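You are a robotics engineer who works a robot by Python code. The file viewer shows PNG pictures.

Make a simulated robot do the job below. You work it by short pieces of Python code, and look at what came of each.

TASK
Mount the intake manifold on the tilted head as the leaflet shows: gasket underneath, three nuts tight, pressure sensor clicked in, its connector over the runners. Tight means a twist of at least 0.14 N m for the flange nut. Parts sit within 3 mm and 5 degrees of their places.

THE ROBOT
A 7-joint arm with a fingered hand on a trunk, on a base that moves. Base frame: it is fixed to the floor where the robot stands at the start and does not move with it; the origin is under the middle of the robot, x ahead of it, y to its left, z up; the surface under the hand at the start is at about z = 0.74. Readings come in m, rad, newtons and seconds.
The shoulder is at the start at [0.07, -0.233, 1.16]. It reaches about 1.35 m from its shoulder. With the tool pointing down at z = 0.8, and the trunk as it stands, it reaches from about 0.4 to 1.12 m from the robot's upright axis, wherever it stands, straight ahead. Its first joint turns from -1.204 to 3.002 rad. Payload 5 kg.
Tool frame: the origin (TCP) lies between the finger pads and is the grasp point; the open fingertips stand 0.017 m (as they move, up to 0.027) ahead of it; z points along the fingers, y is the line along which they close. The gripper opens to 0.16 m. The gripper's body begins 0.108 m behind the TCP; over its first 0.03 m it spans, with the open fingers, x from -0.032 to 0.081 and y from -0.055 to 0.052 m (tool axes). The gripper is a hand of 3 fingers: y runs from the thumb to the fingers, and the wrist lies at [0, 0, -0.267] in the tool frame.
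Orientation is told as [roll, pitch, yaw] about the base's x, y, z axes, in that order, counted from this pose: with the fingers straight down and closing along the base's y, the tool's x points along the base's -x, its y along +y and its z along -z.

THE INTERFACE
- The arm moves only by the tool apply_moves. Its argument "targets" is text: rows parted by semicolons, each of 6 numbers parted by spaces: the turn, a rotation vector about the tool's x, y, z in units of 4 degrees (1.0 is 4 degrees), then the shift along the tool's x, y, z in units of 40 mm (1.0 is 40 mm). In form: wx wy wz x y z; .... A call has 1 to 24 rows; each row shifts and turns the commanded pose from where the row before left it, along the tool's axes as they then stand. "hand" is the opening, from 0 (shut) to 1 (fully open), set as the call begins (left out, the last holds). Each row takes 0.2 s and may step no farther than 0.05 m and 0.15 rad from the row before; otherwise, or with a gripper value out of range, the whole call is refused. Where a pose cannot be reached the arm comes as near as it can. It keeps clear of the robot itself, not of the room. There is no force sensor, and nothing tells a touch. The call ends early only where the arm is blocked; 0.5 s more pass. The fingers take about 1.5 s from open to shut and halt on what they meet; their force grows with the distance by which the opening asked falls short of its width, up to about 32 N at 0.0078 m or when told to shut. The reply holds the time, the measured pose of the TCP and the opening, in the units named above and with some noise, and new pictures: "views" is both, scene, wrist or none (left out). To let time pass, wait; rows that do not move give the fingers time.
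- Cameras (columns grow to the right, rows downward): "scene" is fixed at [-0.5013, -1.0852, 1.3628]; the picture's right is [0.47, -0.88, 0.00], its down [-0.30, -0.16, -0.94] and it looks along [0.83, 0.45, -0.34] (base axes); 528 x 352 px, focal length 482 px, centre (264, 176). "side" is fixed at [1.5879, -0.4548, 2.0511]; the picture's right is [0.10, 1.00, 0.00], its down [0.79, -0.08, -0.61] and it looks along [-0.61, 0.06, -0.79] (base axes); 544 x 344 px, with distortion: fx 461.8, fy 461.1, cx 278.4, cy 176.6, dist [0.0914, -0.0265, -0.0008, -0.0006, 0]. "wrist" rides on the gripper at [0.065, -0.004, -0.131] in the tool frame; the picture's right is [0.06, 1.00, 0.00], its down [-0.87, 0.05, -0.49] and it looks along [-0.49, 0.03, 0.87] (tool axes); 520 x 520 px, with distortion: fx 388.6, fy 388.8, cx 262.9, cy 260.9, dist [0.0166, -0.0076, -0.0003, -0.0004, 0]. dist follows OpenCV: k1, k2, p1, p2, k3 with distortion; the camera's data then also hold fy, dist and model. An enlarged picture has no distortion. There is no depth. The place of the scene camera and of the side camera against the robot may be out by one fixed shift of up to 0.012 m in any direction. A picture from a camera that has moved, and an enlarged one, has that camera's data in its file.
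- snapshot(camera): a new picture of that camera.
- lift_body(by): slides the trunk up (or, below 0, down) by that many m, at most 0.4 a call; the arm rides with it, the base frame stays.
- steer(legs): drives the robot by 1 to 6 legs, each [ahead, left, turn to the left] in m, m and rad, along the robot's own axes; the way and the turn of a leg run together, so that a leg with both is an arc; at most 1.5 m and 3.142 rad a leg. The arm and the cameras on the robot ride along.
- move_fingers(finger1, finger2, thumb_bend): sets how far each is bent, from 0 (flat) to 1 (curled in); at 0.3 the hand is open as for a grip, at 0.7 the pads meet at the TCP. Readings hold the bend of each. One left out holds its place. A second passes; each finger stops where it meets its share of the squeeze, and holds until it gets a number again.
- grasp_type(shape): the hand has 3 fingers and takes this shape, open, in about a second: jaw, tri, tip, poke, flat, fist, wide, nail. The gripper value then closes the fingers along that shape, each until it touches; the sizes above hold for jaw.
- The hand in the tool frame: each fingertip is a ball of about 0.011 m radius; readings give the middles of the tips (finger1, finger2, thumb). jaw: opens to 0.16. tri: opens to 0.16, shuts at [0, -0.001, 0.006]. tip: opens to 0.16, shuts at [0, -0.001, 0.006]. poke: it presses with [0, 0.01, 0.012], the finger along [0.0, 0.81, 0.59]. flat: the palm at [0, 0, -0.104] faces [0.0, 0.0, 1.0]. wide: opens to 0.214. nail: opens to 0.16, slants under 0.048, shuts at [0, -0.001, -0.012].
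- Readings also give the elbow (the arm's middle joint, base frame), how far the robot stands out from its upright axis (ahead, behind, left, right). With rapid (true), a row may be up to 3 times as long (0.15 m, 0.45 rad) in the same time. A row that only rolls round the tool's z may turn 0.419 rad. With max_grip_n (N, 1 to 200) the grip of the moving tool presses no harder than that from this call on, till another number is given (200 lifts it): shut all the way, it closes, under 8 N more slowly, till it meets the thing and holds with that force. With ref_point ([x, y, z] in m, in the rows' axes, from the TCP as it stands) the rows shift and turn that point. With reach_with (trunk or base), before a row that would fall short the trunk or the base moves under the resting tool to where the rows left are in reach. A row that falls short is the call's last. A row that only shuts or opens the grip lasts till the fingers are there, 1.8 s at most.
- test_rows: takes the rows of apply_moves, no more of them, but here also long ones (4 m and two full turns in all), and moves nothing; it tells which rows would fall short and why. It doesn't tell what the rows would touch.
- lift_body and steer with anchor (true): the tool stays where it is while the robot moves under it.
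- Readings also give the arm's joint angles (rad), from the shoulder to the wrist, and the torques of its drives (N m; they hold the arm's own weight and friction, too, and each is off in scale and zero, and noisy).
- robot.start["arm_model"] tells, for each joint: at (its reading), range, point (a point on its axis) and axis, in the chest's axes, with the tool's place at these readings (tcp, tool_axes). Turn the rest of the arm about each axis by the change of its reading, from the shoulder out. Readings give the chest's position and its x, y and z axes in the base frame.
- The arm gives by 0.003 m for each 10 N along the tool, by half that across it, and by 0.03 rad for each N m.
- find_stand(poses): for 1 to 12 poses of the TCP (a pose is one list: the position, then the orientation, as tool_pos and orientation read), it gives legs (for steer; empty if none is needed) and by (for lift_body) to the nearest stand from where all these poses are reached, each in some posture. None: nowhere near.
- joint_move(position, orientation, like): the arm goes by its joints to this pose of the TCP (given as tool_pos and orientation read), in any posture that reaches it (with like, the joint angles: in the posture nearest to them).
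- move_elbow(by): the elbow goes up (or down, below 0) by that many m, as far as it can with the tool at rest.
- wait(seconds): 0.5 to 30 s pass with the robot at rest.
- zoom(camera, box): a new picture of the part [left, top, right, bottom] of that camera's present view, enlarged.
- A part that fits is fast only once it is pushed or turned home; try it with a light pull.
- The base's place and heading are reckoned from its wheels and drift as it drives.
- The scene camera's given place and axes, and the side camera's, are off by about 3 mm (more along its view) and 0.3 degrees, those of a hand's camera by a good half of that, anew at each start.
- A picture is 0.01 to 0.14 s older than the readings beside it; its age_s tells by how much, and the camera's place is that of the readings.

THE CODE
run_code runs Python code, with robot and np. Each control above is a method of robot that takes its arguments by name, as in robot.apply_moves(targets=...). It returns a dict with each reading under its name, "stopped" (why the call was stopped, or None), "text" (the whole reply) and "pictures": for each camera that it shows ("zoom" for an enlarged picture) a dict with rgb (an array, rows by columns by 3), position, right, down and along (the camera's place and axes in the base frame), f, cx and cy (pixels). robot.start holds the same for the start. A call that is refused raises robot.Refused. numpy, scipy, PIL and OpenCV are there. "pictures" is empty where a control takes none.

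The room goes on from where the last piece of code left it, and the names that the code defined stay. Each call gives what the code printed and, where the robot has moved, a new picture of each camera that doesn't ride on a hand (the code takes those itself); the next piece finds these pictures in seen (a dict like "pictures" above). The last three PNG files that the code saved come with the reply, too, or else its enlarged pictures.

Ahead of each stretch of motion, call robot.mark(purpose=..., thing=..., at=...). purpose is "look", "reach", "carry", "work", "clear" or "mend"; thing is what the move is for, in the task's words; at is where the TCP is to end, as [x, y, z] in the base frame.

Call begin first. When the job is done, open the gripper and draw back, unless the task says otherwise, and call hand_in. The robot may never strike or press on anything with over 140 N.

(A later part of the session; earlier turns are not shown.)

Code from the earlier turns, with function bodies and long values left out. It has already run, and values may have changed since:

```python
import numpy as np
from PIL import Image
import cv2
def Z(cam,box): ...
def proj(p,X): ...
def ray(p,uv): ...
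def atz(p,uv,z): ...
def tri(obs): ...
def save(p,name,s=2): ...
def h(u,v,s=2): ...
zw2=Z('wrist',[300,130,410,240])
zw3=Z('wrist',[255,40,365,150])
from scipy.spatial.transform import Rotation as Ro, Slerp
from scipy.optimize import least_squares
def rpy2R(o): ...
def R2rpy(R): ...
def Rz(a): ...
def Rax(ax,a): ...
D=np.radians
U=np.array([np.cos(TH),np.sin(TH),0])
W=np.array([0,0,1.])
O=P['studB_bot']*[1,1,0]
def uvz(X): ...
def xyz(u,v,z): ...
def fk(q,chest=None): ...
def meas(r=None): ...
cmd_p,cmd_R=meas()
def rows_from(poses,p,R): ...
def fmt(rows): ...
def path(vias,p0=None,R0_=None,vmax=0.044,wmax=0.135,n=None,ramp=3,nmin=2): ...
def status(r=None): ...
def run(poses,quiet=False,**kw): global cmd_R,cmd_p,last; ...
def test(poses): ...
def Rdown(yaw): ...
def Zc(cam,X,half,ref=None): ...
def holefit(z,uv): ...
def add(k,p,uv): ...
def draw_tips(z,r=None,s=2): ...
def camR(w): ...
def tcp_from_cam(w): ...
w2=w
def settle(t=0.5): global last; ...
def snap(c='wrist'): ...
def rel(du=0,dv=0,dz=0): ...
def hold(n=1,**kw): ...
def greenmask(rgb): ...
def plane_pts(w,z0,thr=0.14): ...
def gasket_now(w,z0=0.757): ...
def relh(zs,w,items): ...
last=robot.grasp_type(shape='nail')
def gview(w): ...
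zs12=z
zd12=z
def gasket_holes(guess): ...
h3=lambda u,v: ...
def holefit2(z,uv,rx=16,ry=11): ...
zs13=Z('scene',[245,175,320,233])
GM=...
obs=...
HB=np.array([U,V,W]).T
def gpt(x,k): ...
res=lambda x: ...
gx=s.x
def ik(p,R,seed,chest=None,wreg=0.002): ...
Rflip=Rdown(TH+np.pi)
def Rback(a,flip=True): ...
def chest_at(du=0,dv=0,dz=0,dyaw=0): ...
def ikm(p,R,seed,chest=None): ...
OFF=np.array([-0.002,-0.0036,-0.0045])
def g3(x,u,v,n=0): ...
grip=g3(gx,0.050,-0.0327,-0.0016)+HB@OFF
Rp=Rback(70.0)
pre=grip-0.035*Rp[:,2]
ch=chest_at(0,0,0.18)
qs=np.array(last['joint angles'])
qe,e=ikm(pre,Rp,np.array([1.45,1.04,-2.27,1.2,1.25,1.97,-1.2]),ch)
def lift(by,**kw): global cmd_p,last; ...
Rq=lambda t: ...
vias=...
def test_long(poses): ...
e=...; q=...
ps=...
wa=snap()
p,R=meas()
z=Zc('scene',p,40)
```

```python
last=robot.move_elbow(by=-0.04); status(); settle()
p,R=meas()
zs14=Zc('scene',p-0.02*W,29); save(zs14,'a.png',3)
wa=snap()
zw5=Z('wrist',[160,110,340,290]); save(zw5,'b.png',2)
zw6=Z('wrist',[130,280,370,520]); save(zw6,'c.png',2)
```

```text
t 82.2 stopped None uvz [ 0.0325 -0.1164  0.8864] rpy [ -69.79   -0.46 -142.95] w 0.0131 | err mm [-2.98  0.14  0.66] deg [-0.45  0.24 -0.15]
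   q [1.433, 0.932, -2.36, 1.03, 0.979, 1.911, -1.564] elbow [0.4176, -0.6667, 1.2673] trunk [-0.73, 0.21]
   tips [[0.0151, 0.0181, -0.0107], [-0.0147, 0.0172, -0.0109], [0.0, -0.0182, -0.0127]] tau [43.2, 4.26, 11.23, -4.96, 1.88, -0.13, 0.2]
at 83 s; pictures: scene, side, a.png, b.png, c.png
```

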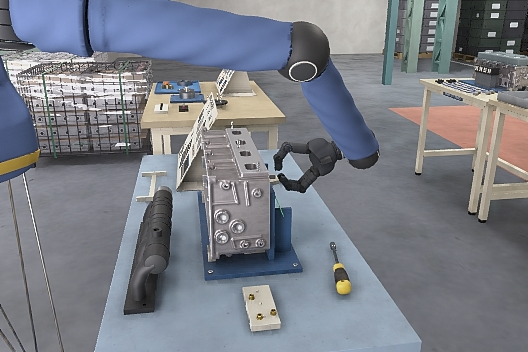

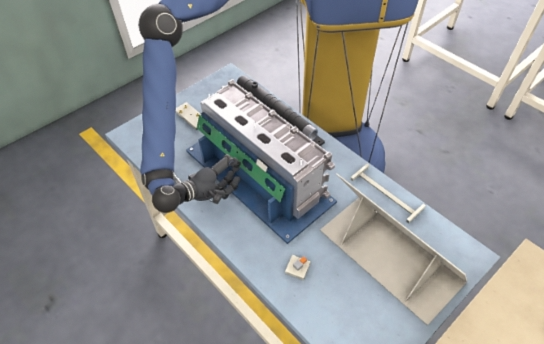

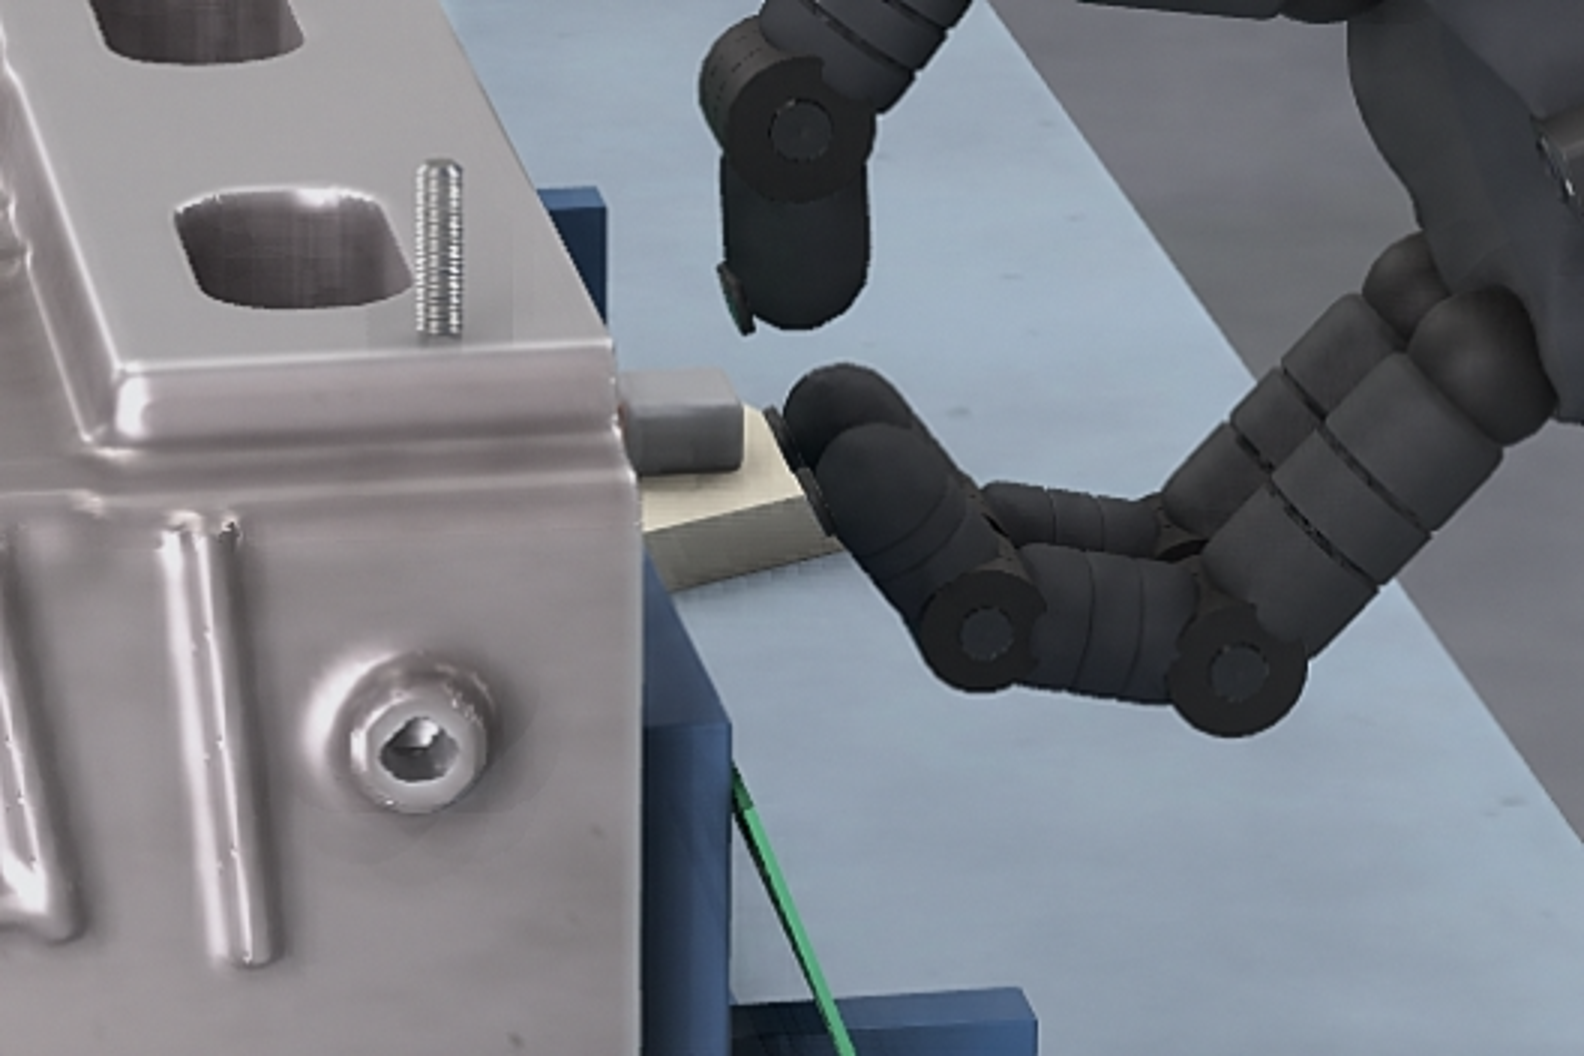

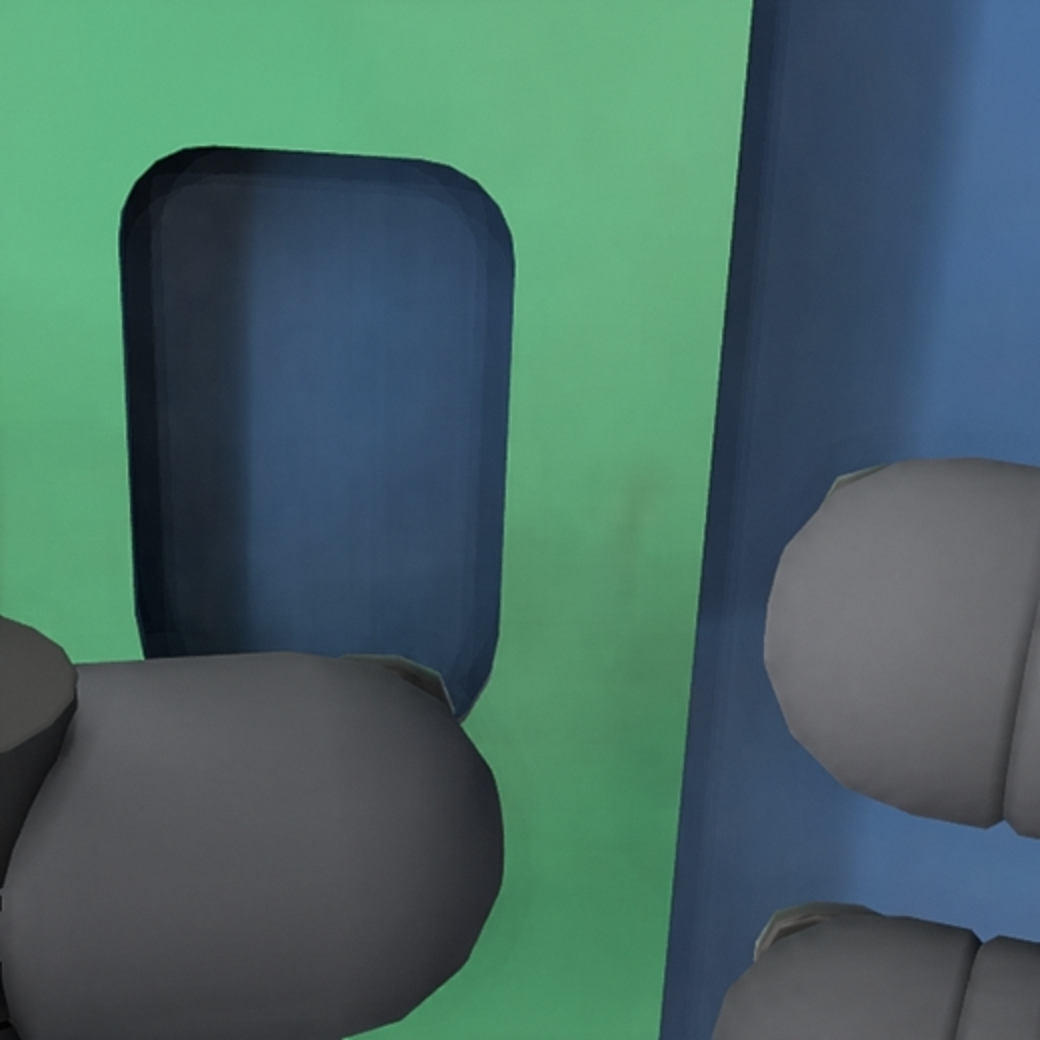

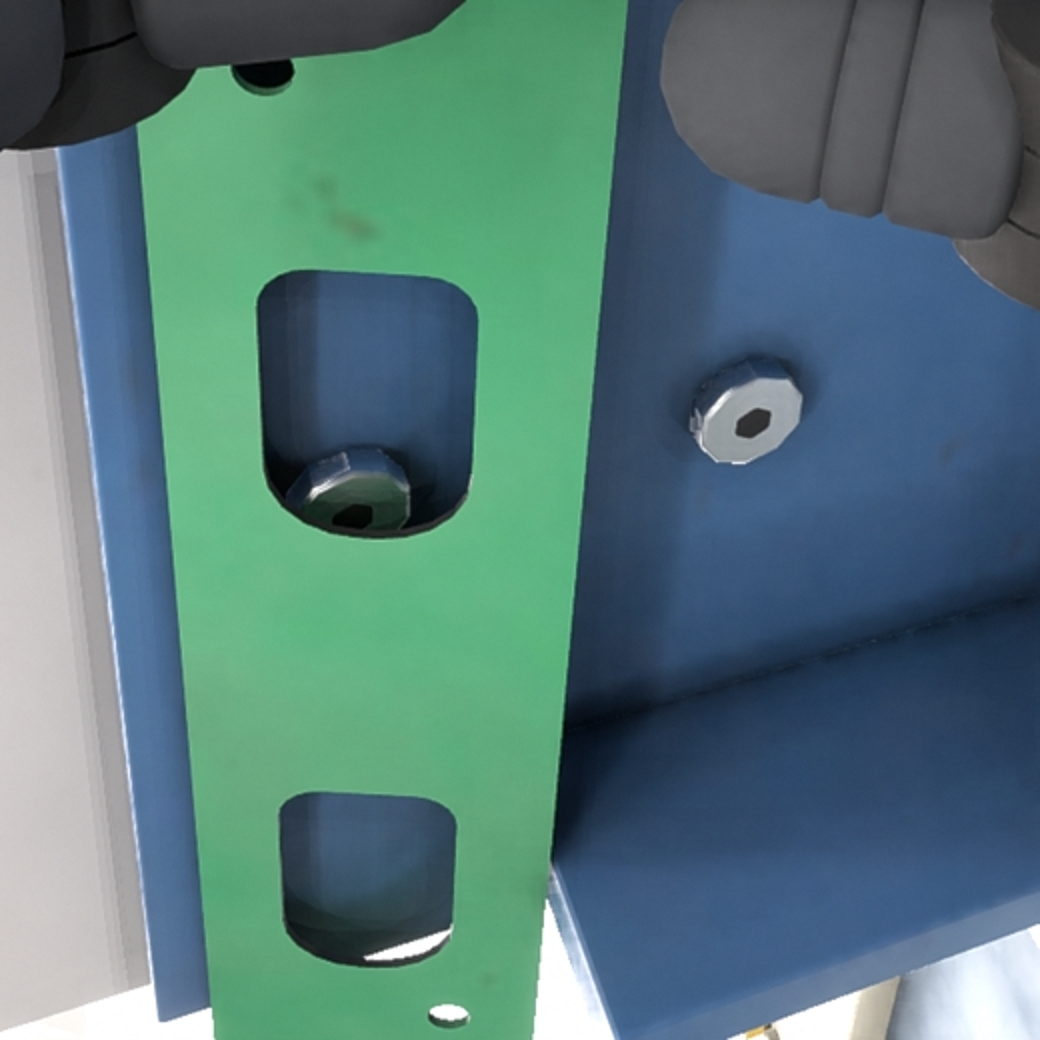

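```python
def atu(p_,uv,u):
    d=ray(p_,uv); o=p_['position']; return o+d*((u-(o-O)@U)/(d@U))
gx2=gx.copy(); gx2[3:]=[D(69.5),0,0]
Cb=atu(zs13,h(549,511),-0.221); gx2[:3]+=uvz(Cb)-uvz(gpt(gx2,'Cb')); print(gx2)
def ing(x,X): return Ro.from_rotvec(x[3:]).as_matrix().T@(uvz(X)-x[:3])
ut=uvz(p)[0]+0.002
for nm,uv,du in [('th nail tip',(756,331),-0.004),('f2 nail tip',(812,470),-0.015),('f1 nail tip',(776,409),0.015),('th ball',(797,256),0),('f1 ball',(844,425),0.015),('f2 ball',(875,487),-0.015)]:
    print(nm,np.round(ing(gx2,atu(zs14,h3(*uv),ut+du))*1e3,1))
# wrist PnP from edges
def edge_obs(z,pts): return [(z,h(*uv)) for uv in pts]
E={('v',-0.0391):edge_obs(zw5,[(751,10),(719,400),(662,1030)])+edge_obs(zw6,[(626,10),(569,680),(533,1030)]),
   ('v',0.0162):edge_obs(zw6,[(137,130),(172,540),(214,1030)])}
PTS={'B':(zw6,h(263,71)),'C':(zw6,h(449,1016))}
def onplane(x,z,uv):
    Rg_=HB@Ro.from_rotvec(x[3:]).as_matrix(); o=xyz(*x[:3]); d=ray(z,uv); n=Rg_[:,2]
    X=z['position']+d*((o-z['position'])@n)/(d@n); return Rg_.T@(X-o)
def res(x):
    r=[onplane(x,z,uv)[1]-val for (ax,val),l in E.items() for z,uv in l]
    for k,(z,uv) in PTS.items(): r+=list(onplane(x,z,uv)[:2]-np.array(GM[k]))
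    r+=[0.02*(x[3]-D(69.5))]
    return np.array(r)*1e3
s=least_squares(res,gx2); gw=s.x; print(gw,np.degrees(gw[3:]),np.round(s.fun,2))
for nm,uv in dict(port_lo=(510,400),port_lo2=(501,600),port_hi=(126,400),portA=(320,152),round=(462,722)).items(): print(nm,np.round(onplane(gw,zw5,h(*uv))*1e3,1))
def ballpos(z,uv,ztool,R,p):
    d=ray(z,uv); return z['position']+d*((ztool-(z['position']-p)@R[:,2])/(d@R[:,2]))
print('TCP reading in g',np.round(ing(gw,p)*1e3,1),'cam tcp',np.round(ing(gw,tcp_from_cam(wa)[0])*1e3,1))
for nm,uv in (('thumb tip',(504,860)),('f1 tip',(764,630))): print(nm,np.round(ing(gw,ballpos(zw5,h(*uv),-0.012,R,p))*1e3,1))
print(np.degrees(Ro.from_matrix((HB@Ro.from_rotvec(gw[3:]).as_matrix()).T@R@np.diag([1,-1,-1])).as_rotvec()))
```

```text
[-0.0125 -0.0699  0.9103  1.213   0.      0.    ]
th nail tip [ 43.2 -22.4  33.9]
f2 nail tip [ 32.2 -43.4  33.7]
f1 nail tip [ 62.2 -43.9  33.2]
th ball [ 47.2 -14.9  44.4]
f1 ball [ 62.2 -50.9  42.5]
f2 ball [ 32.2 -50.2  41.9]
[-0.0122 -0.081   0.9074  1.1766 -0.0108 -0.0218] [67.4142 -0.6194 -1.2487] [ 0.35 -0.01 -0.32  0.03 -1.04 -0.87 -0.4  -0.44 -0.53  0.03  0.9  -0.03
  2.32 -0.73]
port_lo [ 60.9 -24.4  -0. ]
port_lo2 [ 45.6 -24.5  -0. ]
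port_hi [58.7  2.9  0. ]
portA [ 77.  -10.9  -0. ]
round [ 35.2 -21.9   0. ]
TCP reading in g [ 45.7 -32.2  23.5] cam tcp [ 45.8 -32.5  23.3]
thumb tip [ 44.4 -27.7  35.8]
f1 tip [ 60.4 -41.8  34.8]
[2.5945 1.1901 0.2746]
at 83 s; pictures: none, as the robot has not moved
```

```python
def edges_rows(w,rows,z0,B,yaw):
    g=greenmask(w['rgb'])
    im=w['rgb'].astype(float); g=im[...,1]-im[...,0]
    for r_ in rows:
        row=g[r_-1:r_+2].mean(0); top=np.percentile(row,95); on=np.where(row>top*0.55)[0]
        a,b=on[0],on[-1]
        def sub(i,j):
            bg=row[j+2*(j-i)]; fg=row[i-2*(j-i)]; t=(bg+fg)/2
            xs=np.arange(i-3*(j-i),j+3*(j-i),j-i); k=np.argmax(row[xs]<t); x1,x0=xs[k],xs[k-1]
            return x0+(x1-x0)*(row[x0]-t)/(row[x0]-row[x1])
        L=uvz(atz(w,(sub(a,a-1),r_),z0))-B; Rr=uvz(atz(w,(sub(b,b+1),r_),z0))-B
        print(r_,np.round([L[0]*1e3,(L[1]-yaw*L[0])*1e3,(Rr[1]-yaw*Rr[0])*1e3,(Rr[1]-L[1])*1e3],1))
edges_rows(w2,[110,130,190,330,400],0.7568,np.array([0.3501,0.2755,0]),-0.004)
print(uvz(atz(zw2,h(835,790),0.7568)),uvz(atz(zw2,h(536,960),0.7568)),uvz(atz(zw2,h(709,782),0.7568)))
print(uvz(atz(zw3,h(357,0),0.7568)),uvz(atz(zw3,h(0,242),0.7568)),uvz(atz(zw3,h(930,1040),0.7568)),uvz(atz(zw3,h(488,1040),0.7568)),uvz(atz(zw3,h(513,514),0.7568)))
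for k,z,uv in [('Cf',zd12,(447,60)),('Cb',zd12,(308,146)),('C',zd12,(367,139)),('B',zd12,(843,429)),('A',zd12,(1324,821)),('Af',zd12,(1401,819)),('Ab',zd12,(1258,926))]: print(k,np.round(uvz(atz(z,h3(*uv),1.031))*1e3,1))
for k,z,uv in [('Cf',zs12,(750,681)),('Cb',zs12,(1107,671)),('C',zs12,(1000,647)),('B',zs12,(705,343)),('A',zs12,(615,101)),('Af',zs12,(528,90)),('Ab',zs12,(793,87))]: print(k,np.round(uvz(atu(z,h3(*uv),GM[k][0]+0.0024))*1e3,1))
```

```text
110 [-19.8 -41.3  14.5  55.9]
130 [ -9.4 -41.3  14.6  55.9]
190 [ 25.1 -41.   14.9  55.9]
330 [131.9 -39.8  15.8  55.6]
400 [205.7 -39.   16.5  55.5]
[0.5708 0.2904 0.7568] [0.5711 0.2346 0.7568] [0.5578 0.2736 0.7568]
[0.2843 0.2893 0.7568] [0.2817 0.2327 0.7568] [0.4518 0.2898 0.7568] [0.4141 0.2333 0.7568] [0.3515 0.2743 0.7568]
Cf [-207.7   12.2 1031. ]
Cb [-205.5  -44.7 1031. ]
C [-195.5  -29.1 1031. ]
B [   1.9   -2.9 1031. ]
A [ 207.9   -4.7 1031. ]
Af [ 221.9   11.5 1031. ]
Ab [ 222.4  -44.2 1031. ]
Cf [-206.1   13.2 1032.2]
Cb [-206.1  -43.  1031.2]
C [-194.6  -27.8 1032.3]
B [   2.4   -2.  1031.6]
A [ 208.1   -4.9 1030.4]
Af [ 220.9   12.3 1030.5]
Ab [ 220.9  -44.1 1029.2]
at 83 s; pictures: none, as the robot has not moved
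```

```python
GM=dict(A=(0.2057,-0.00175),B=(0,0),C=(-0.1972,-0.0259),Af=(0.2192,0.0147),Ab=(0.2192,-0.0412),Cf=(-0.2088,0.0147),Cb=(-0.2088,-0.0412))
obs2=obs[:-1]+[('Cb',zs13,h(549,511))]*2
s=least_squares(lambda x:np.concatenate([proj(p_,gpt(x,k))-np.array(uv) for k,p_,uv in obs2]),gx); gx2=s.x
print(gx2[:3],np.degrees(Ro.from_rotvec(gx2[3:]).as_euler('xyz')),np.round(s.fun,1))
for nm,uv,du in [('th nail tip',(756,331),-0.004),('f2 nail tip',(812,470),-0.015),('f1 nail tip',(776,409),0.015),('th ball',(797,256),0),('f1 ball',(844,425),0.015),('f2 ball',(875,487),-0.015)]:
    print(nm,np.round(ing(gx2,atu(zs14,h3(*uv),ut+du))*1e3,1))
E={('v',-0.0412):E[('v',-0.0391)],('v',0.0147):E[('v',0.0162)]}
def res(x):
    r=[onplane(x,z,uv)[1]-val for (ax,val),l in E.items() for z,uv in l]
    for k,(z,uv) in PTS.items(): r+=list(onplane(x,z,uv)[:2]-np.array(GM[k]))
    r+=[0.05*(x[3]-D(69.5))]
    return np.array(r)*1e3
s=least_squares(res,gx2); gw=s.x; print(gw[:3],np.degrees(Ro.from_rotvec(gw[3:]).as_euler('xyz')),np.round(s.fun,2))
for nm,uv in dict(port_lo=(510,400),port_lo2=(501,600),port_hi=(126,400),portA=(320,152),round=(462,722)).items(): print(nm,np.round(onplane(gw,zw5,h(*uv))*1e3,1))
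print('TCP reading in g',np.round(ing(gw,p)*1e3,1),'cam tcp',np.round(ing(gw,tcp_from_cam(wa)[0])*1e3,1))
for nm,uv in (('thumb tip',(504,860)),('f1 tip',(764,630))): print(nm,np.round(ing(gw,ballpos(zw5,h(*uv),-0.012,R,p))*1e3,1))
print(np.degrees(Ro.from_matrix((HB@Ro.from_rotvec(gw[3:]).as_matrix()).T@R@np.diag([1,-1,-1])).as_rotvec()))
```

```text
[-0.0111 -0.0707  0.9126] [69.9437 -0.2436 -0.2306] [-0.2  0.1  0.7 -0.5  0.7 -0.3  0.4 -0.1  0.4 -0.2  0.2 -1.1 -0.7  0.9
  0.1  0.2  0.5  0.1  0.5  0.1]
th nail tip [ 41.9 -24.2  32.3]
f2 nail tip [ 30.9 -45.1  32.3]
f1 nail tip [ 60.9 -45.7  31.7]
th ball [ 46.  -16.6  42.7]
f1 ball [ 60.9 -52.7  41. ]
f2 ball [ 30.9 -51.9  40.6]
[-0.0141 -0.0779  0.9079] [69.5344  0.218  -0.4947] [ 0.15 -0.09 -0.13  0.21 -0.3   0.37  0.1   0.08  0.02  0.   -0.2  -0.
 -0.23  0.03]
port_lo [ 61.2 -26.2  -0. ]
port_lo2 [ 45.5 -26.1   0. ]
port_hi [59.4  1.7  0. ]
portA [ 77.9 -12.4  -0. ]
round [ 35.  -23.5   0. ]
TCP reading in g [ 47.1 -33.2  28. ] cam tcp [ 47.3 -33.4  27.8]
thumb tip [ 45.7 -28.1  40.1]
f1 tip [ 61.7 -42.4  39.9]
[0.4791 0.4179 0.0199]
at 83 s; pictures: none, as the robot has not moved
```

```python
from scipy.ndimage import map_coordinates
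def gR(x): return HB@Ro.from_rotvec(x[3:]).as_matrix()
def gasket_fit(x0,boxes=([130,0,390,260],[130,260,390,520]),tilt=None,show='g.png',search=(14,5)):
    zs=[Z('wrist',b) for b in boxes]
    # model edge samples: (point, outward normal, depth of visible edge)
    S=[]
    for u in np.arange(-0.205,0.215,0.006):
        S.append(((u,-0.0412),(0,-1),0))
        if not 0.085<u<0.135: S.append(((u,0.0147),(0,1),0))
    for uA in PORT_A:
        for u in np.arange(uA-0.033,uA-0.008,0.004): S+= [((u,-0.02615),(0,1),0),((u,0.0017),(0,-1),0)]
        for v in np.arange(-0.018,-0.006,0.002): S.append(((uA,v),(-1,0),'end'))
    x=np.array(x0,float)
    for it,sr in enumerate(search):
        ob=[]
        for z in zs:
            im=z['rgb'].astype(float); g=cv2.GaussianBlur((im[...,1]-np.maximum(im[...,0],im[...,2]))/(im[...,1]+15),(0,0),0.6)
            for pt,nr,kind in S:
                n0=0
                X=xyz(*x[:3])+gR(x)@np.array([*pt,0]); N=gR(x)@np.array([*nr,0])
                if (z['position']-X)@N>0: X=X-0.0016*gR(x)[:,2]; n0=-0.0016
                a=proj(z,X); b=proj(z,X+0.001*N); d=(b-a)/np.linalg.norm(b-a)
                if not(sr+3<a[0]<517-sr and sr+3<a[1]<517-sr): continue
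                t=np.arange(-sr-2,sr+2.1,0.25); prof=map_coordinates(g,[a[1]+t*d[1],a[0]+t*d[0]],order=1)
                if prof[:6].mean()<0.12 or prof[-6:].mean()>0.05: continue
                th=(prof[:6].mean()+prof[-6:].mean())/2; k=np.argmax(prof<th)
                ob.append((z,a+t[k]*d,pt,nr,n0))
        def res(xx):
            r=[]
            for z,uv,pt,nr,n0 in ob:
                x1=xx.copy(); x1[:3]+=n0*Ro.from_rotvec(xx[3:]).as_matrix()[:,2]
                q=onplane(x1,z,uv); r.append(((q[:2]-pt)@np.array(nr))*1e3)
            if tilt is not None: r.append(3*np.degrees(xx[3]-D(tilt)))
            return np.array(r)
        s=least_squares(res,x,loss='soft_l1',f_scale=0.15); x=s.x
    ims=[]
    for z in zs:
        im=z['rgb'].copy()
        for zz,uv,pt,nr,n0 in ob:
            if zz is z: cv2.circle(im,tuple(int(round(c)) for c in uv),2,(255,0,0),-1)
        ims.append(im)
    if show: Image.fromarray(np.hstack(ims)).save(show)
    print('fit n',len(ob),'med',np.round(np.median(np.abs(s.fun)),3),'B',np.round(x[:3]*1e3,1),'rot',np.round(np.degrees(Ro.from_rotvec(x[3:]).as_euler('xyz')),2))
    return x
pa2=onplane(gw,zw6,h(370,273))[0]; pa1=onplane(gw,zw6,h(372,795))[0]; print(pa1,pa2)
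PORT_A=[pa1,pa2,0.0779,0.1838]
gw=gasket_fit(gw,tilt=69.6)
pc,Rc=tcp_from_cam(wa); t0=ing(gw,pc); print('tcp in g',np.round(t0*1e3,1))
Gr=gR(gw); Rp2=Rax(Gr[:,1],D(-0.4))@cmd_R
run(path([(cmd_p+Gr@np.array([0.0025,0.0017,-0.012]),Rp2),(cmd_p+Gr@np.array([0.0025,0.0017,-0.027]),Rp2)],vmax=0.008)); settle()
gw=gasket_fit(gw,tilt=69.6); wb=snap()
pc,Rc=tcp_from_cam(wb); print('tcp in g',np.round(ing(gw,pc)*1e3,1),np.degrees(Ro.from_matrix(gR(gw).T@Rc@np.diag([1,-1,-1])).as_rotvec()))
z=Z('wrist',[190,180,340,330]); save(z,'a.png',2)
```

```text
-0.13533995154044434 -0.029499018898780018
fit n 152 med 0.114 B [-13.9 -78.4 908.2] rot [69.6   0.22 -0.68]
tcp in g [ 47.2 -33.4  27.1]
t 85.1 stopped None uvz [ 0.0364 -0.0891  0.8817] rpy [ -70.02    0.   -143.07] w 0.0131 | err mm [-1.86  1.57  3.79] deg [-0.07  0.12  0.11]
   q [1.45, 0.925, -2.419, 1.084, 1.082, 1.85, -1.494] elbow [0.4214, -0.667, 1.2668] trunk [-0.73, 0.21]
   tips [[0.0151, 0.0181, -0.0107], [-0.0147, 0.0172, -0.0109], [0.0, -0.0182, -0.0127]] tau [40.74, 3.37, 13.15, -4.78, 1.51, -0.28, 0.15]
fit n 116 med 0.123 B [-14.5 -78.5 907. ] rot [69.6   0.11 -0.62]
tcp in g [ 50.  -30.    0.6] [0.4666 0.115  0.139 ]
at 86 s; pictures: scene, side, g.png, a.png
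```

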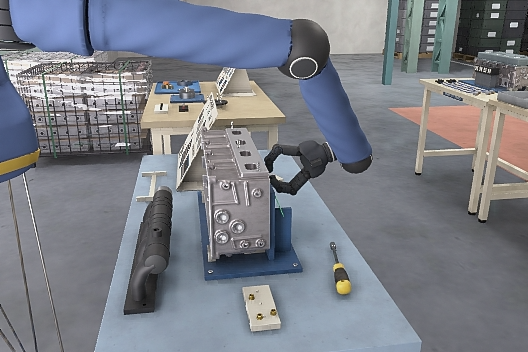

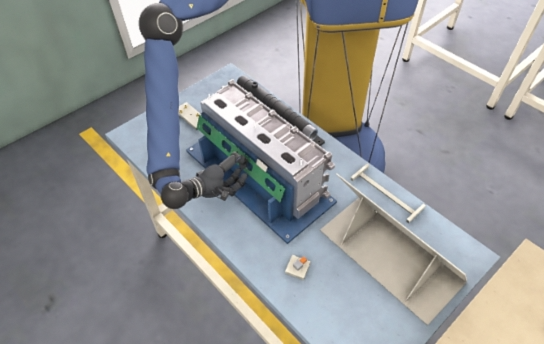

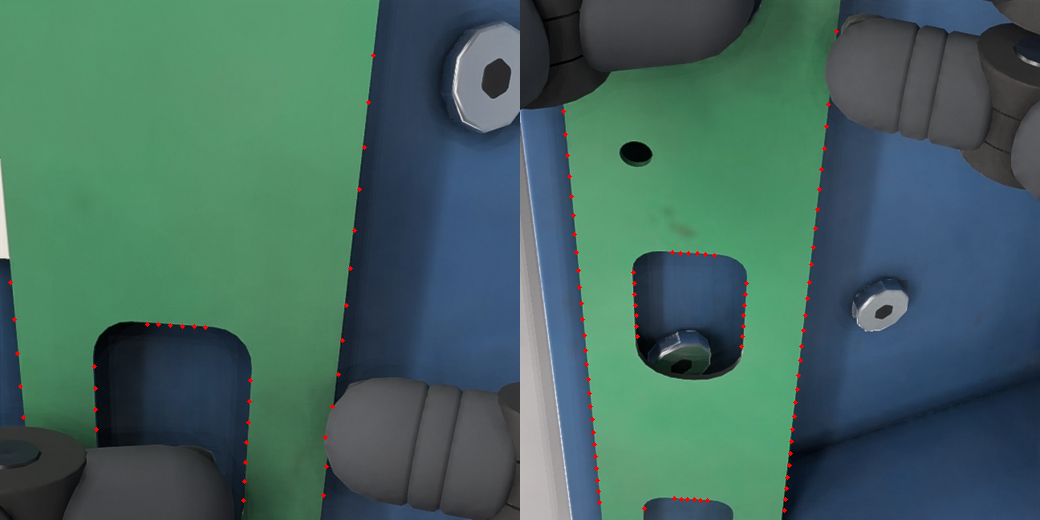

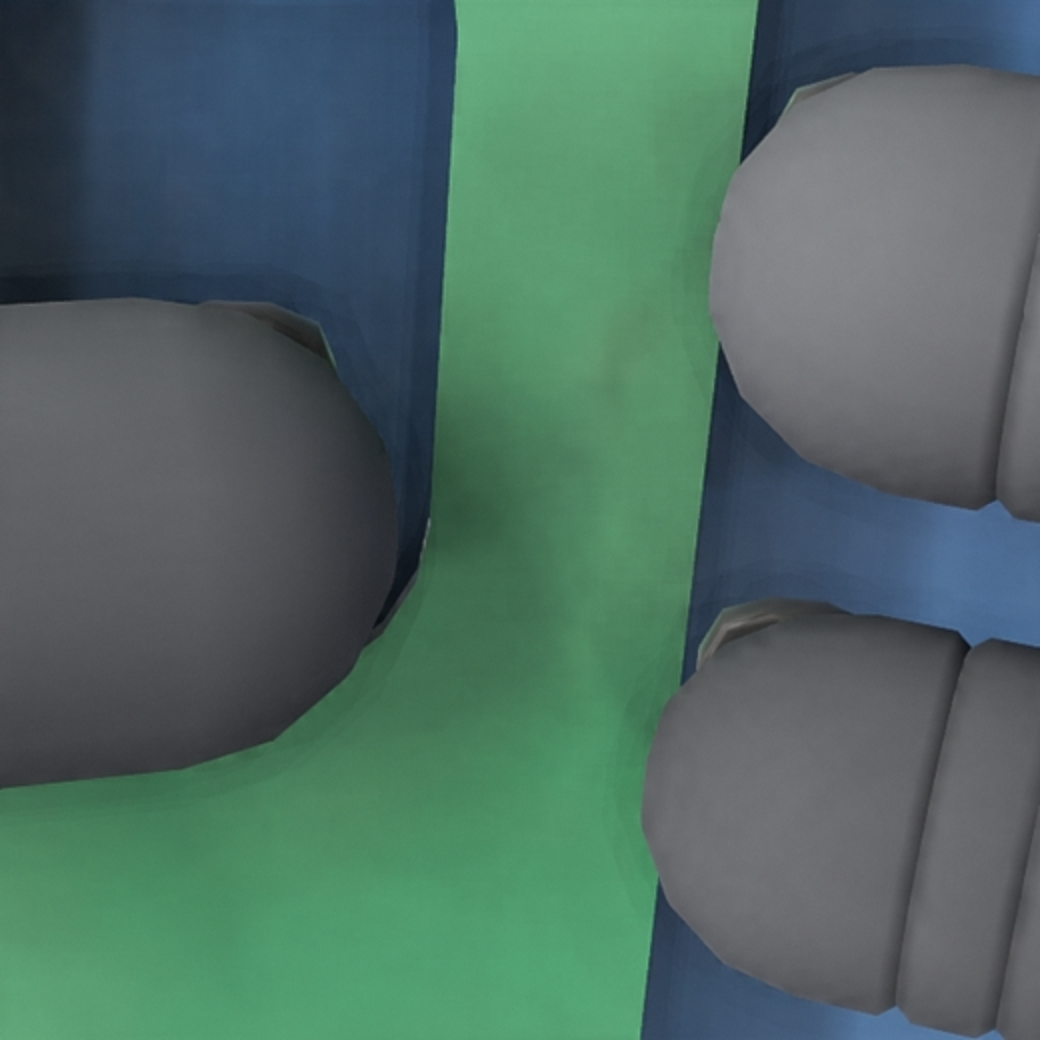

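```python
Gr=gR(gw)
run(path([(cmd_p+Gr@np.array([0.0003,-0.0024,-0.002]),cmd_R),(cmd_p+Gr@np.array([0.0005,-0.0024,-0.007]),cmd_R)],vmax=0.003)); settle()
gw=gasket_fit(gw,tilt=69.6); wb=snap()
pc,Rc=tcp_from_cam(wb); print('tcp in g',np.round(ing(gw,pc)*1e3,1),np.degrees(Ro.from_matrix(gR(gw).T@Rc@np.diag([1,-1,-1])).as_rotvec()))
z=Z('wrist',[190,180,340,330]); save(z,'a.png',2)
p,R=meas(); z=Zc('scene',p-0.02*W,29); save(z,'b.png',2); zs15=z
```

```text
t 87.2 stopped None uvz [ 0.0375 -0.0853  0.8769] rpy [ -70.02    0.   -143.07] w 0.0131 | err mm [-1.29 -0.35  3.68] deg [-0.07  0.12  0.11]
   q [1.447, 0.918, -2.429, 1.087, 1.101, 1.838, -1.484] elbow [0.4261, -0.6664, 1.2705] trunk [-0.73, 0.21]
   tips [[0.0151, 0.0181, -0.0107], [-0.0147, 0.0172, -0.0109], [0.0, -0.0182, -0.0127]] tau [42.35, 3.97, 12.0, -5.35, 1.59, -0.38, 0.22]
fit n 101 med 0.105 B [-14.9 -77.9 907.8] rot [69.61  0.03 -0.53]
tcp in g [ 51.3 -32.1  -5.5] [0.4655 0.0775 0.1436]
at 88 s; pictures: scene, side, g.png, a.png, b.png
```

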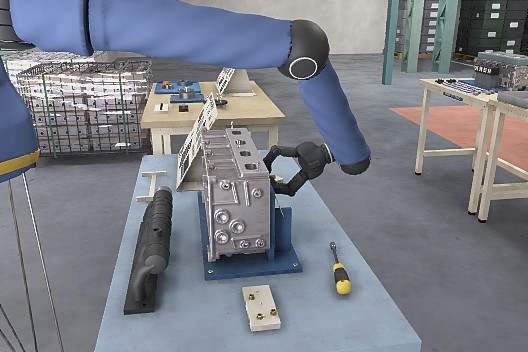

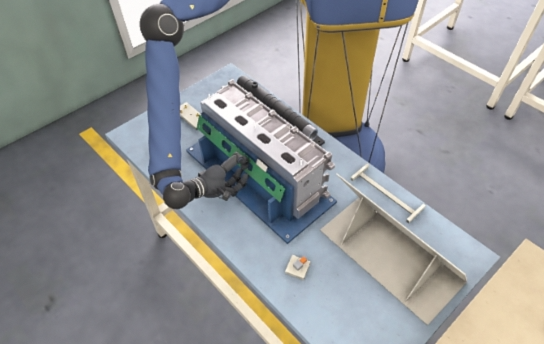

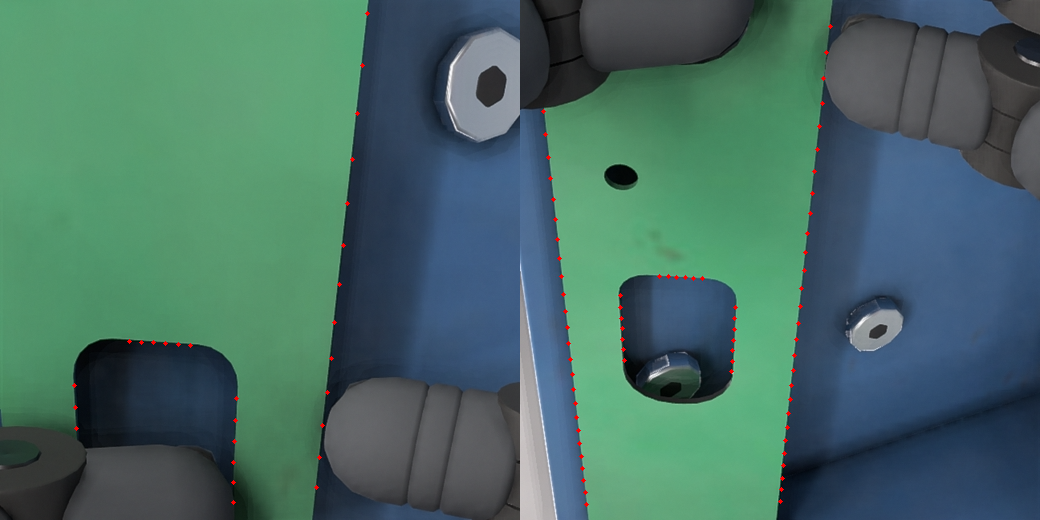

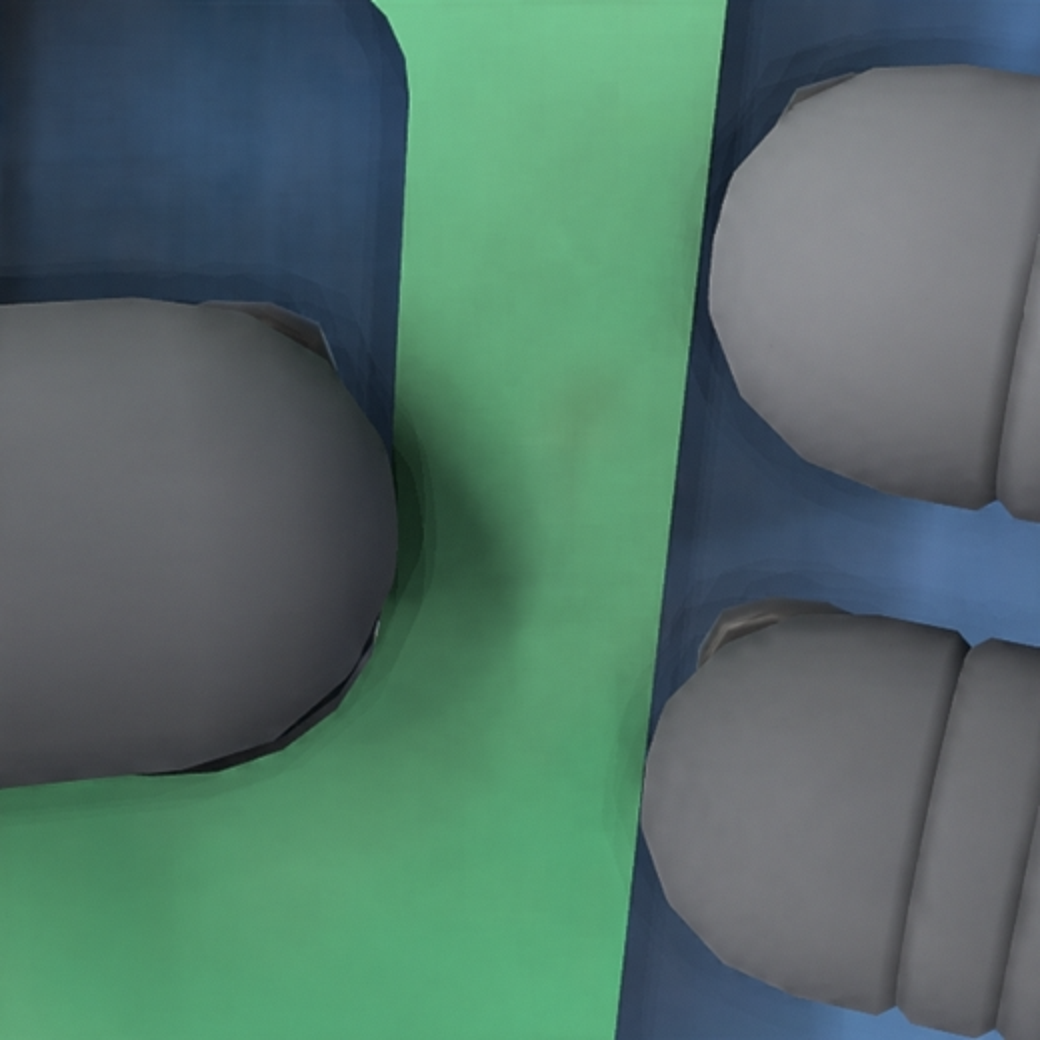

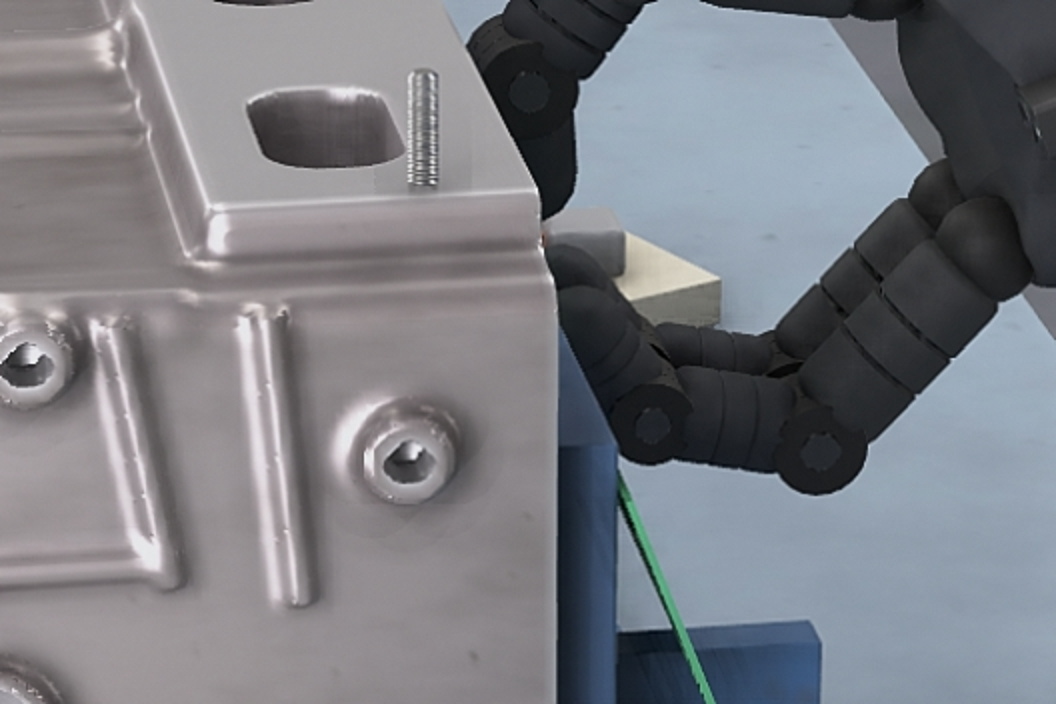

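```python
run(path([(cmd_p+Gr@np.array([0,0,-0.0012]),cmd_R)],vmax=0.003),quiet=True)
hold(3,hand=0.0,max_grip_n=6); settle(0.7); status()
gw=gasket_fit(gw); wb=snap()
pc,Rc=tcp_from_cam(wb); print('tcp in g',np.round(ing(gw,pc)*1e3,1),np.degrees(Ro.from_matrix(gR(gw).T@Rc@np.diag([1,-1,-1])).as_rotvec()))
z=Z('wrist',[190,180,340,330]); save(z,'a.png',2)
```

```text
t 89.5 stopped None uvz [ 0.0377 -0.0828  0.8771] rpy [ -70.02   -0.   -142.95] w 0.005 | err mm [-1.06  0.98  4.3 ] deg [-0.07  0.12  0.22]
   q [1.449, 0.918, -2.433, 1.089, 1.108, 1.836, -1.48] elbow [0.4261, -0.6664, 1.2705] trunk [-0.73, 0.21]
   tips [[0.0142, 0.0133, -0.0123], [-0.0147, 0.0125, -0.0113], [-0.0001, -0.0146, -0.0135]] tau [42.86, 3.43, 11.77, -3.25, 1.67, -0.29, 0.19]
t 90.2 stopped None uvz [ 0.0377 -0.0828  0.8771] rpy [ -70.02   -0.   -142.95] w 0.0049 | err mm [-1.06  0.98  4.3 ] deg [-0.07  0.12  0.22]
   q [1.449, 0.918, -2.433, 1.089, 1.108, 1.836, -1.48] elbow [0.4261, -0.6664, 1.2705] trunk [-0.73, 0.21]
   tips [[0.0155, 0.0122, -0.0122], [-0.0147, 0.0125, -0.0113], [-0.0001, -0.0146, -0.0135]] tau [43.3, 4.18, 11.72, -4.05, 1.76, -0.25, 0.0]
fit n 95 med 0.086 B [-13.9 -78.  908.7] rot [72.12 -0.04 -0.46]
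tcp in g [ 51.2 -33.5  -4.8] [-2.1027  0.0952 -0.15  ]
at 90 s; pictures: scene, side, g.png, a.png
```

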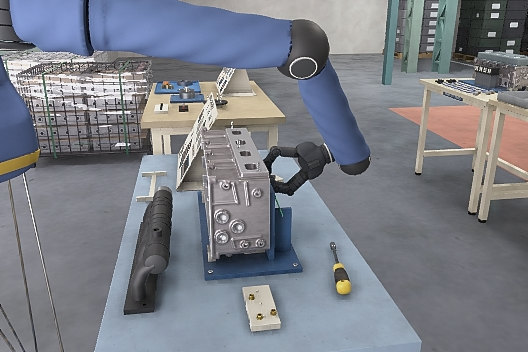

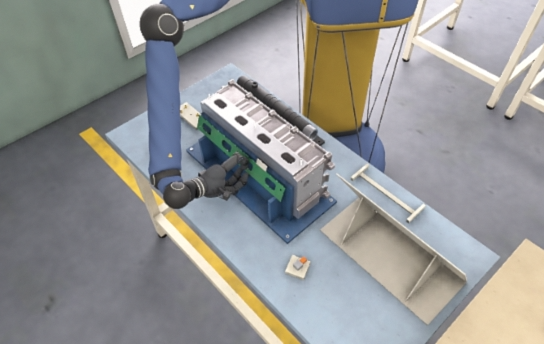

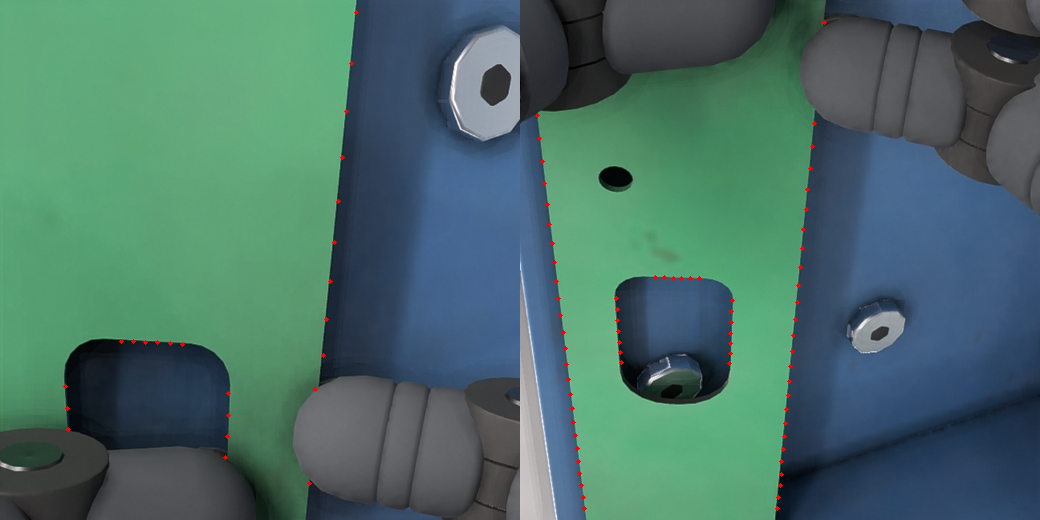

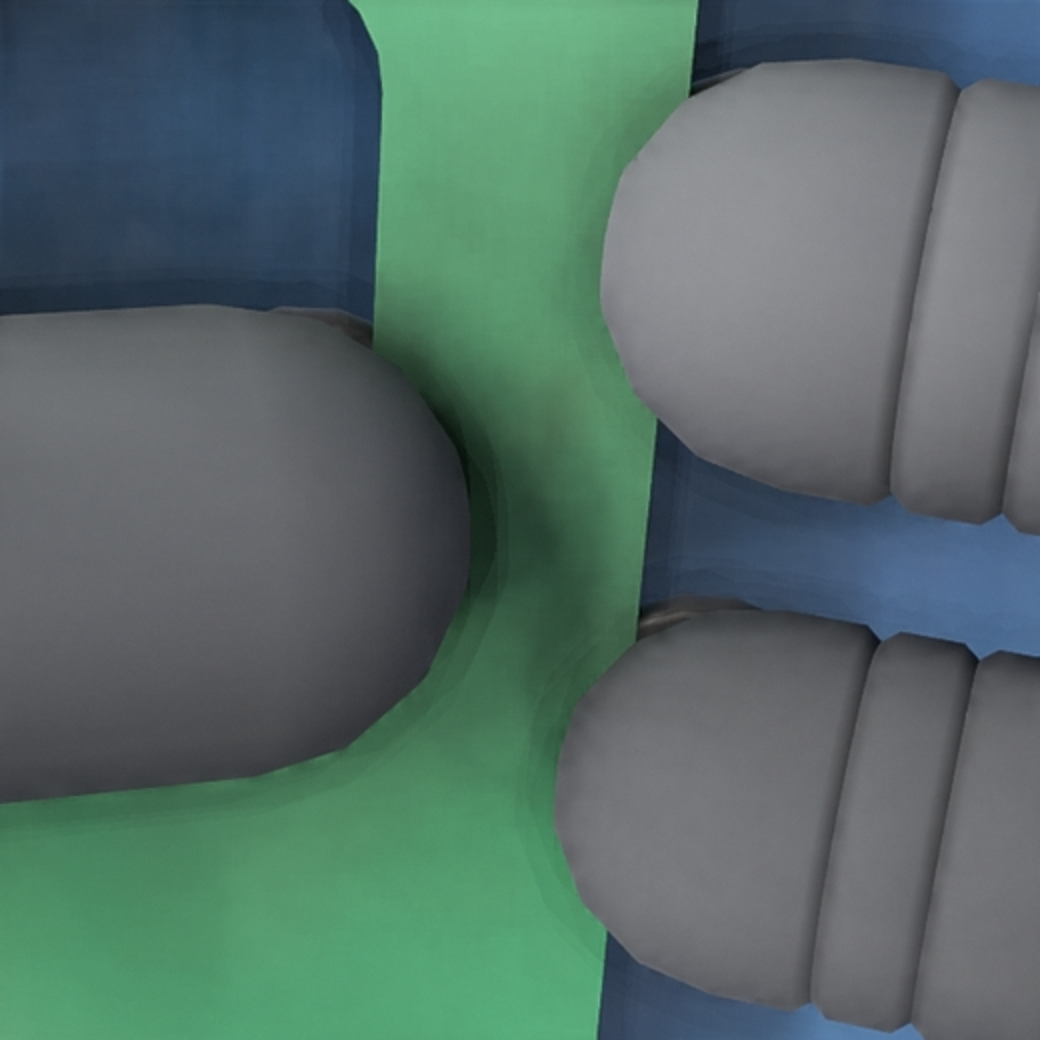

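```python
def inhand(gw,w):
    pc,Rc=tcp_from_cam(w); return Rc.T@(xyz(*gw[:3])-pc),Rc.T@gR(gw)
def predict_g(w):
    pc,Rc=tcp_from_cam(w); return np.r_[uvz(pc+Rc@IH[0]),Ro.from_matrix(HB.T@Rc@IH[1]).as_rotvec()]
def gcheck():
    global gw,IH
    w=snap(); gw=gasket_fit(predict_g(w)); IH=inhand(gw,w)
    print('in hand',np.round(IH[0]*1e3,2),np.round(np.degrees(Ro.from_matrix(IH[1]@np.diag([1,-1,-1])).as_rotvec()),2)); return w
IH=inhand(gw,wb); print(np.round(IH[0]*1e3,2))
run(path([(rel(0,-0.004,0.008),cmd_R),(rel(0,-0.014,0.014),cmd_R)],vmax=0.006)); settle()
wb=gcheck(); z=Z('wrist',[190,180,340,330]); save(z,'a.png',1)
qs=np.array(last['joint angles'])
hov=xyz(0.049,-0.0375,1.03)
for dz in (0,0.1,0.2):
    ch=chest_at(0,0,dz); qe,e=ikm(hov,Rflip,np.array([2.3,1.0,-2.3,2.0,-1.3,0.5,-2.8]),ch); print(dz,np.round(qe,2),e)
qe,e=ikm(hov,Rflip,np.array([2.3,1.0,-2.3,2.0,-1.3,0.5,-2.8]))
for t in np.linspace(0,1,11):
    q=qs+(qe-qs)*t; pp,RR,pts=fk(q)
    print(round(t,1),'tcp',np.round(uvz(pp),3),'z',np.round(HB.T@RR[:,2],2),'x',np.round(HB.T@RR[:,0],2))
```

```text
[-51.28 -33.18  -5.96]
t 92.0 stopped None uvz [ 0.0363 -0.097   0.8896] rpy [ -70.02    0.   -143.07] w 0.0044 | err mm [-2.49  0.87  2.8 ] deg [-0.07  0.12  0.11]
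   q [1.45, 0.934, -2.389, 1.077, 1.056, 1.873, -1.499] elbow [0.4181, -0.6673, 1.2721] trunk [-0.73, 0.21]
   tips [[0.0155, 0.0122, -0.0122], [-0.0152, 0.0116, -0.0117], [-0.0001, -0.0146, -0.0135]] tau [42.85, 4.52, 11.1, -2.92, 1.36, -0.31, 0.05]
fit n 93 med 0.086 B [-15.3 -90.5 921. ] rot [71.01 -0.29 -0.71]
in hand [-51.32 -33.3   -5.41] [ 0.89  0.34 -0.15]
0 [ 2.2   1.05 -2.29  2.07 -1.3   0.18 -2.86] 7.002001031568688e-06
0.1 [ 1.98  1.06 -2.24  2.04 -1.22  0.04 -2.88] 6.7941164825067664e-06
0.2 [ 1.78  1.05 -2.2   1.97 -1.12 -0.08 -2.92] 7.343761452975391e-06
0.0 tcp [ 0.034 -0.093  0.894] z [ 0.01  0.94 -0.35] x [ 1.   -0.01  0.  ]
0.1 tcp [ 0.102 -0.074  0.939] z [ 0.15  0.95 -0.26] x [ 0.99 -0.14  0.03]
0.2 tcp [ 0.161 -0.058  0.973] z [ 0.28  0.94 -0.22] x [ 0.96 -0.27  0.04]
0.3 tcp [ 0.208 -0.043  0.995] z [ 0.38  0.89 -0.24] x [ 0.92 -0.38  0.04]
0.4 tcp [ 0.239 -0.027  1.005] z [ 0.45  0.84 -0.32] x [ 0.89 -0.46  0.05]
0.5 tcp [ 0.251 -0.011  1.005] z [ 0.47  0.77 -0.43] x [ 0.87 -0.49  0.06]
0.6 tcp [0.243 0.003 1.   ] z [ 0.45  0.68 -0.58] x [ 0.87 -0.49  0.09]
0.7 tcp [0.215 0.01  0.994] z [ 0.37  0.57 -0.73] x [ 0.89 -0.43  0.12]
0.8 tcp [0.17  0.006 0.993] z [ 0.26  0.42 -0.87] x [ 0.94 -0.33  0.13]
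0.9 tcp [ 0.112 -0.009  1.004] z [ 0.13  0.23 -0.96] x [ 0.98 -0.18  0.09]
1.0 tcp [ 0.049 -0.037  1.03 ] z [ 0. -0. -1.] x [1. 0. 0.]
at 93 s; pictures: scene, side, g.png, a.png
```

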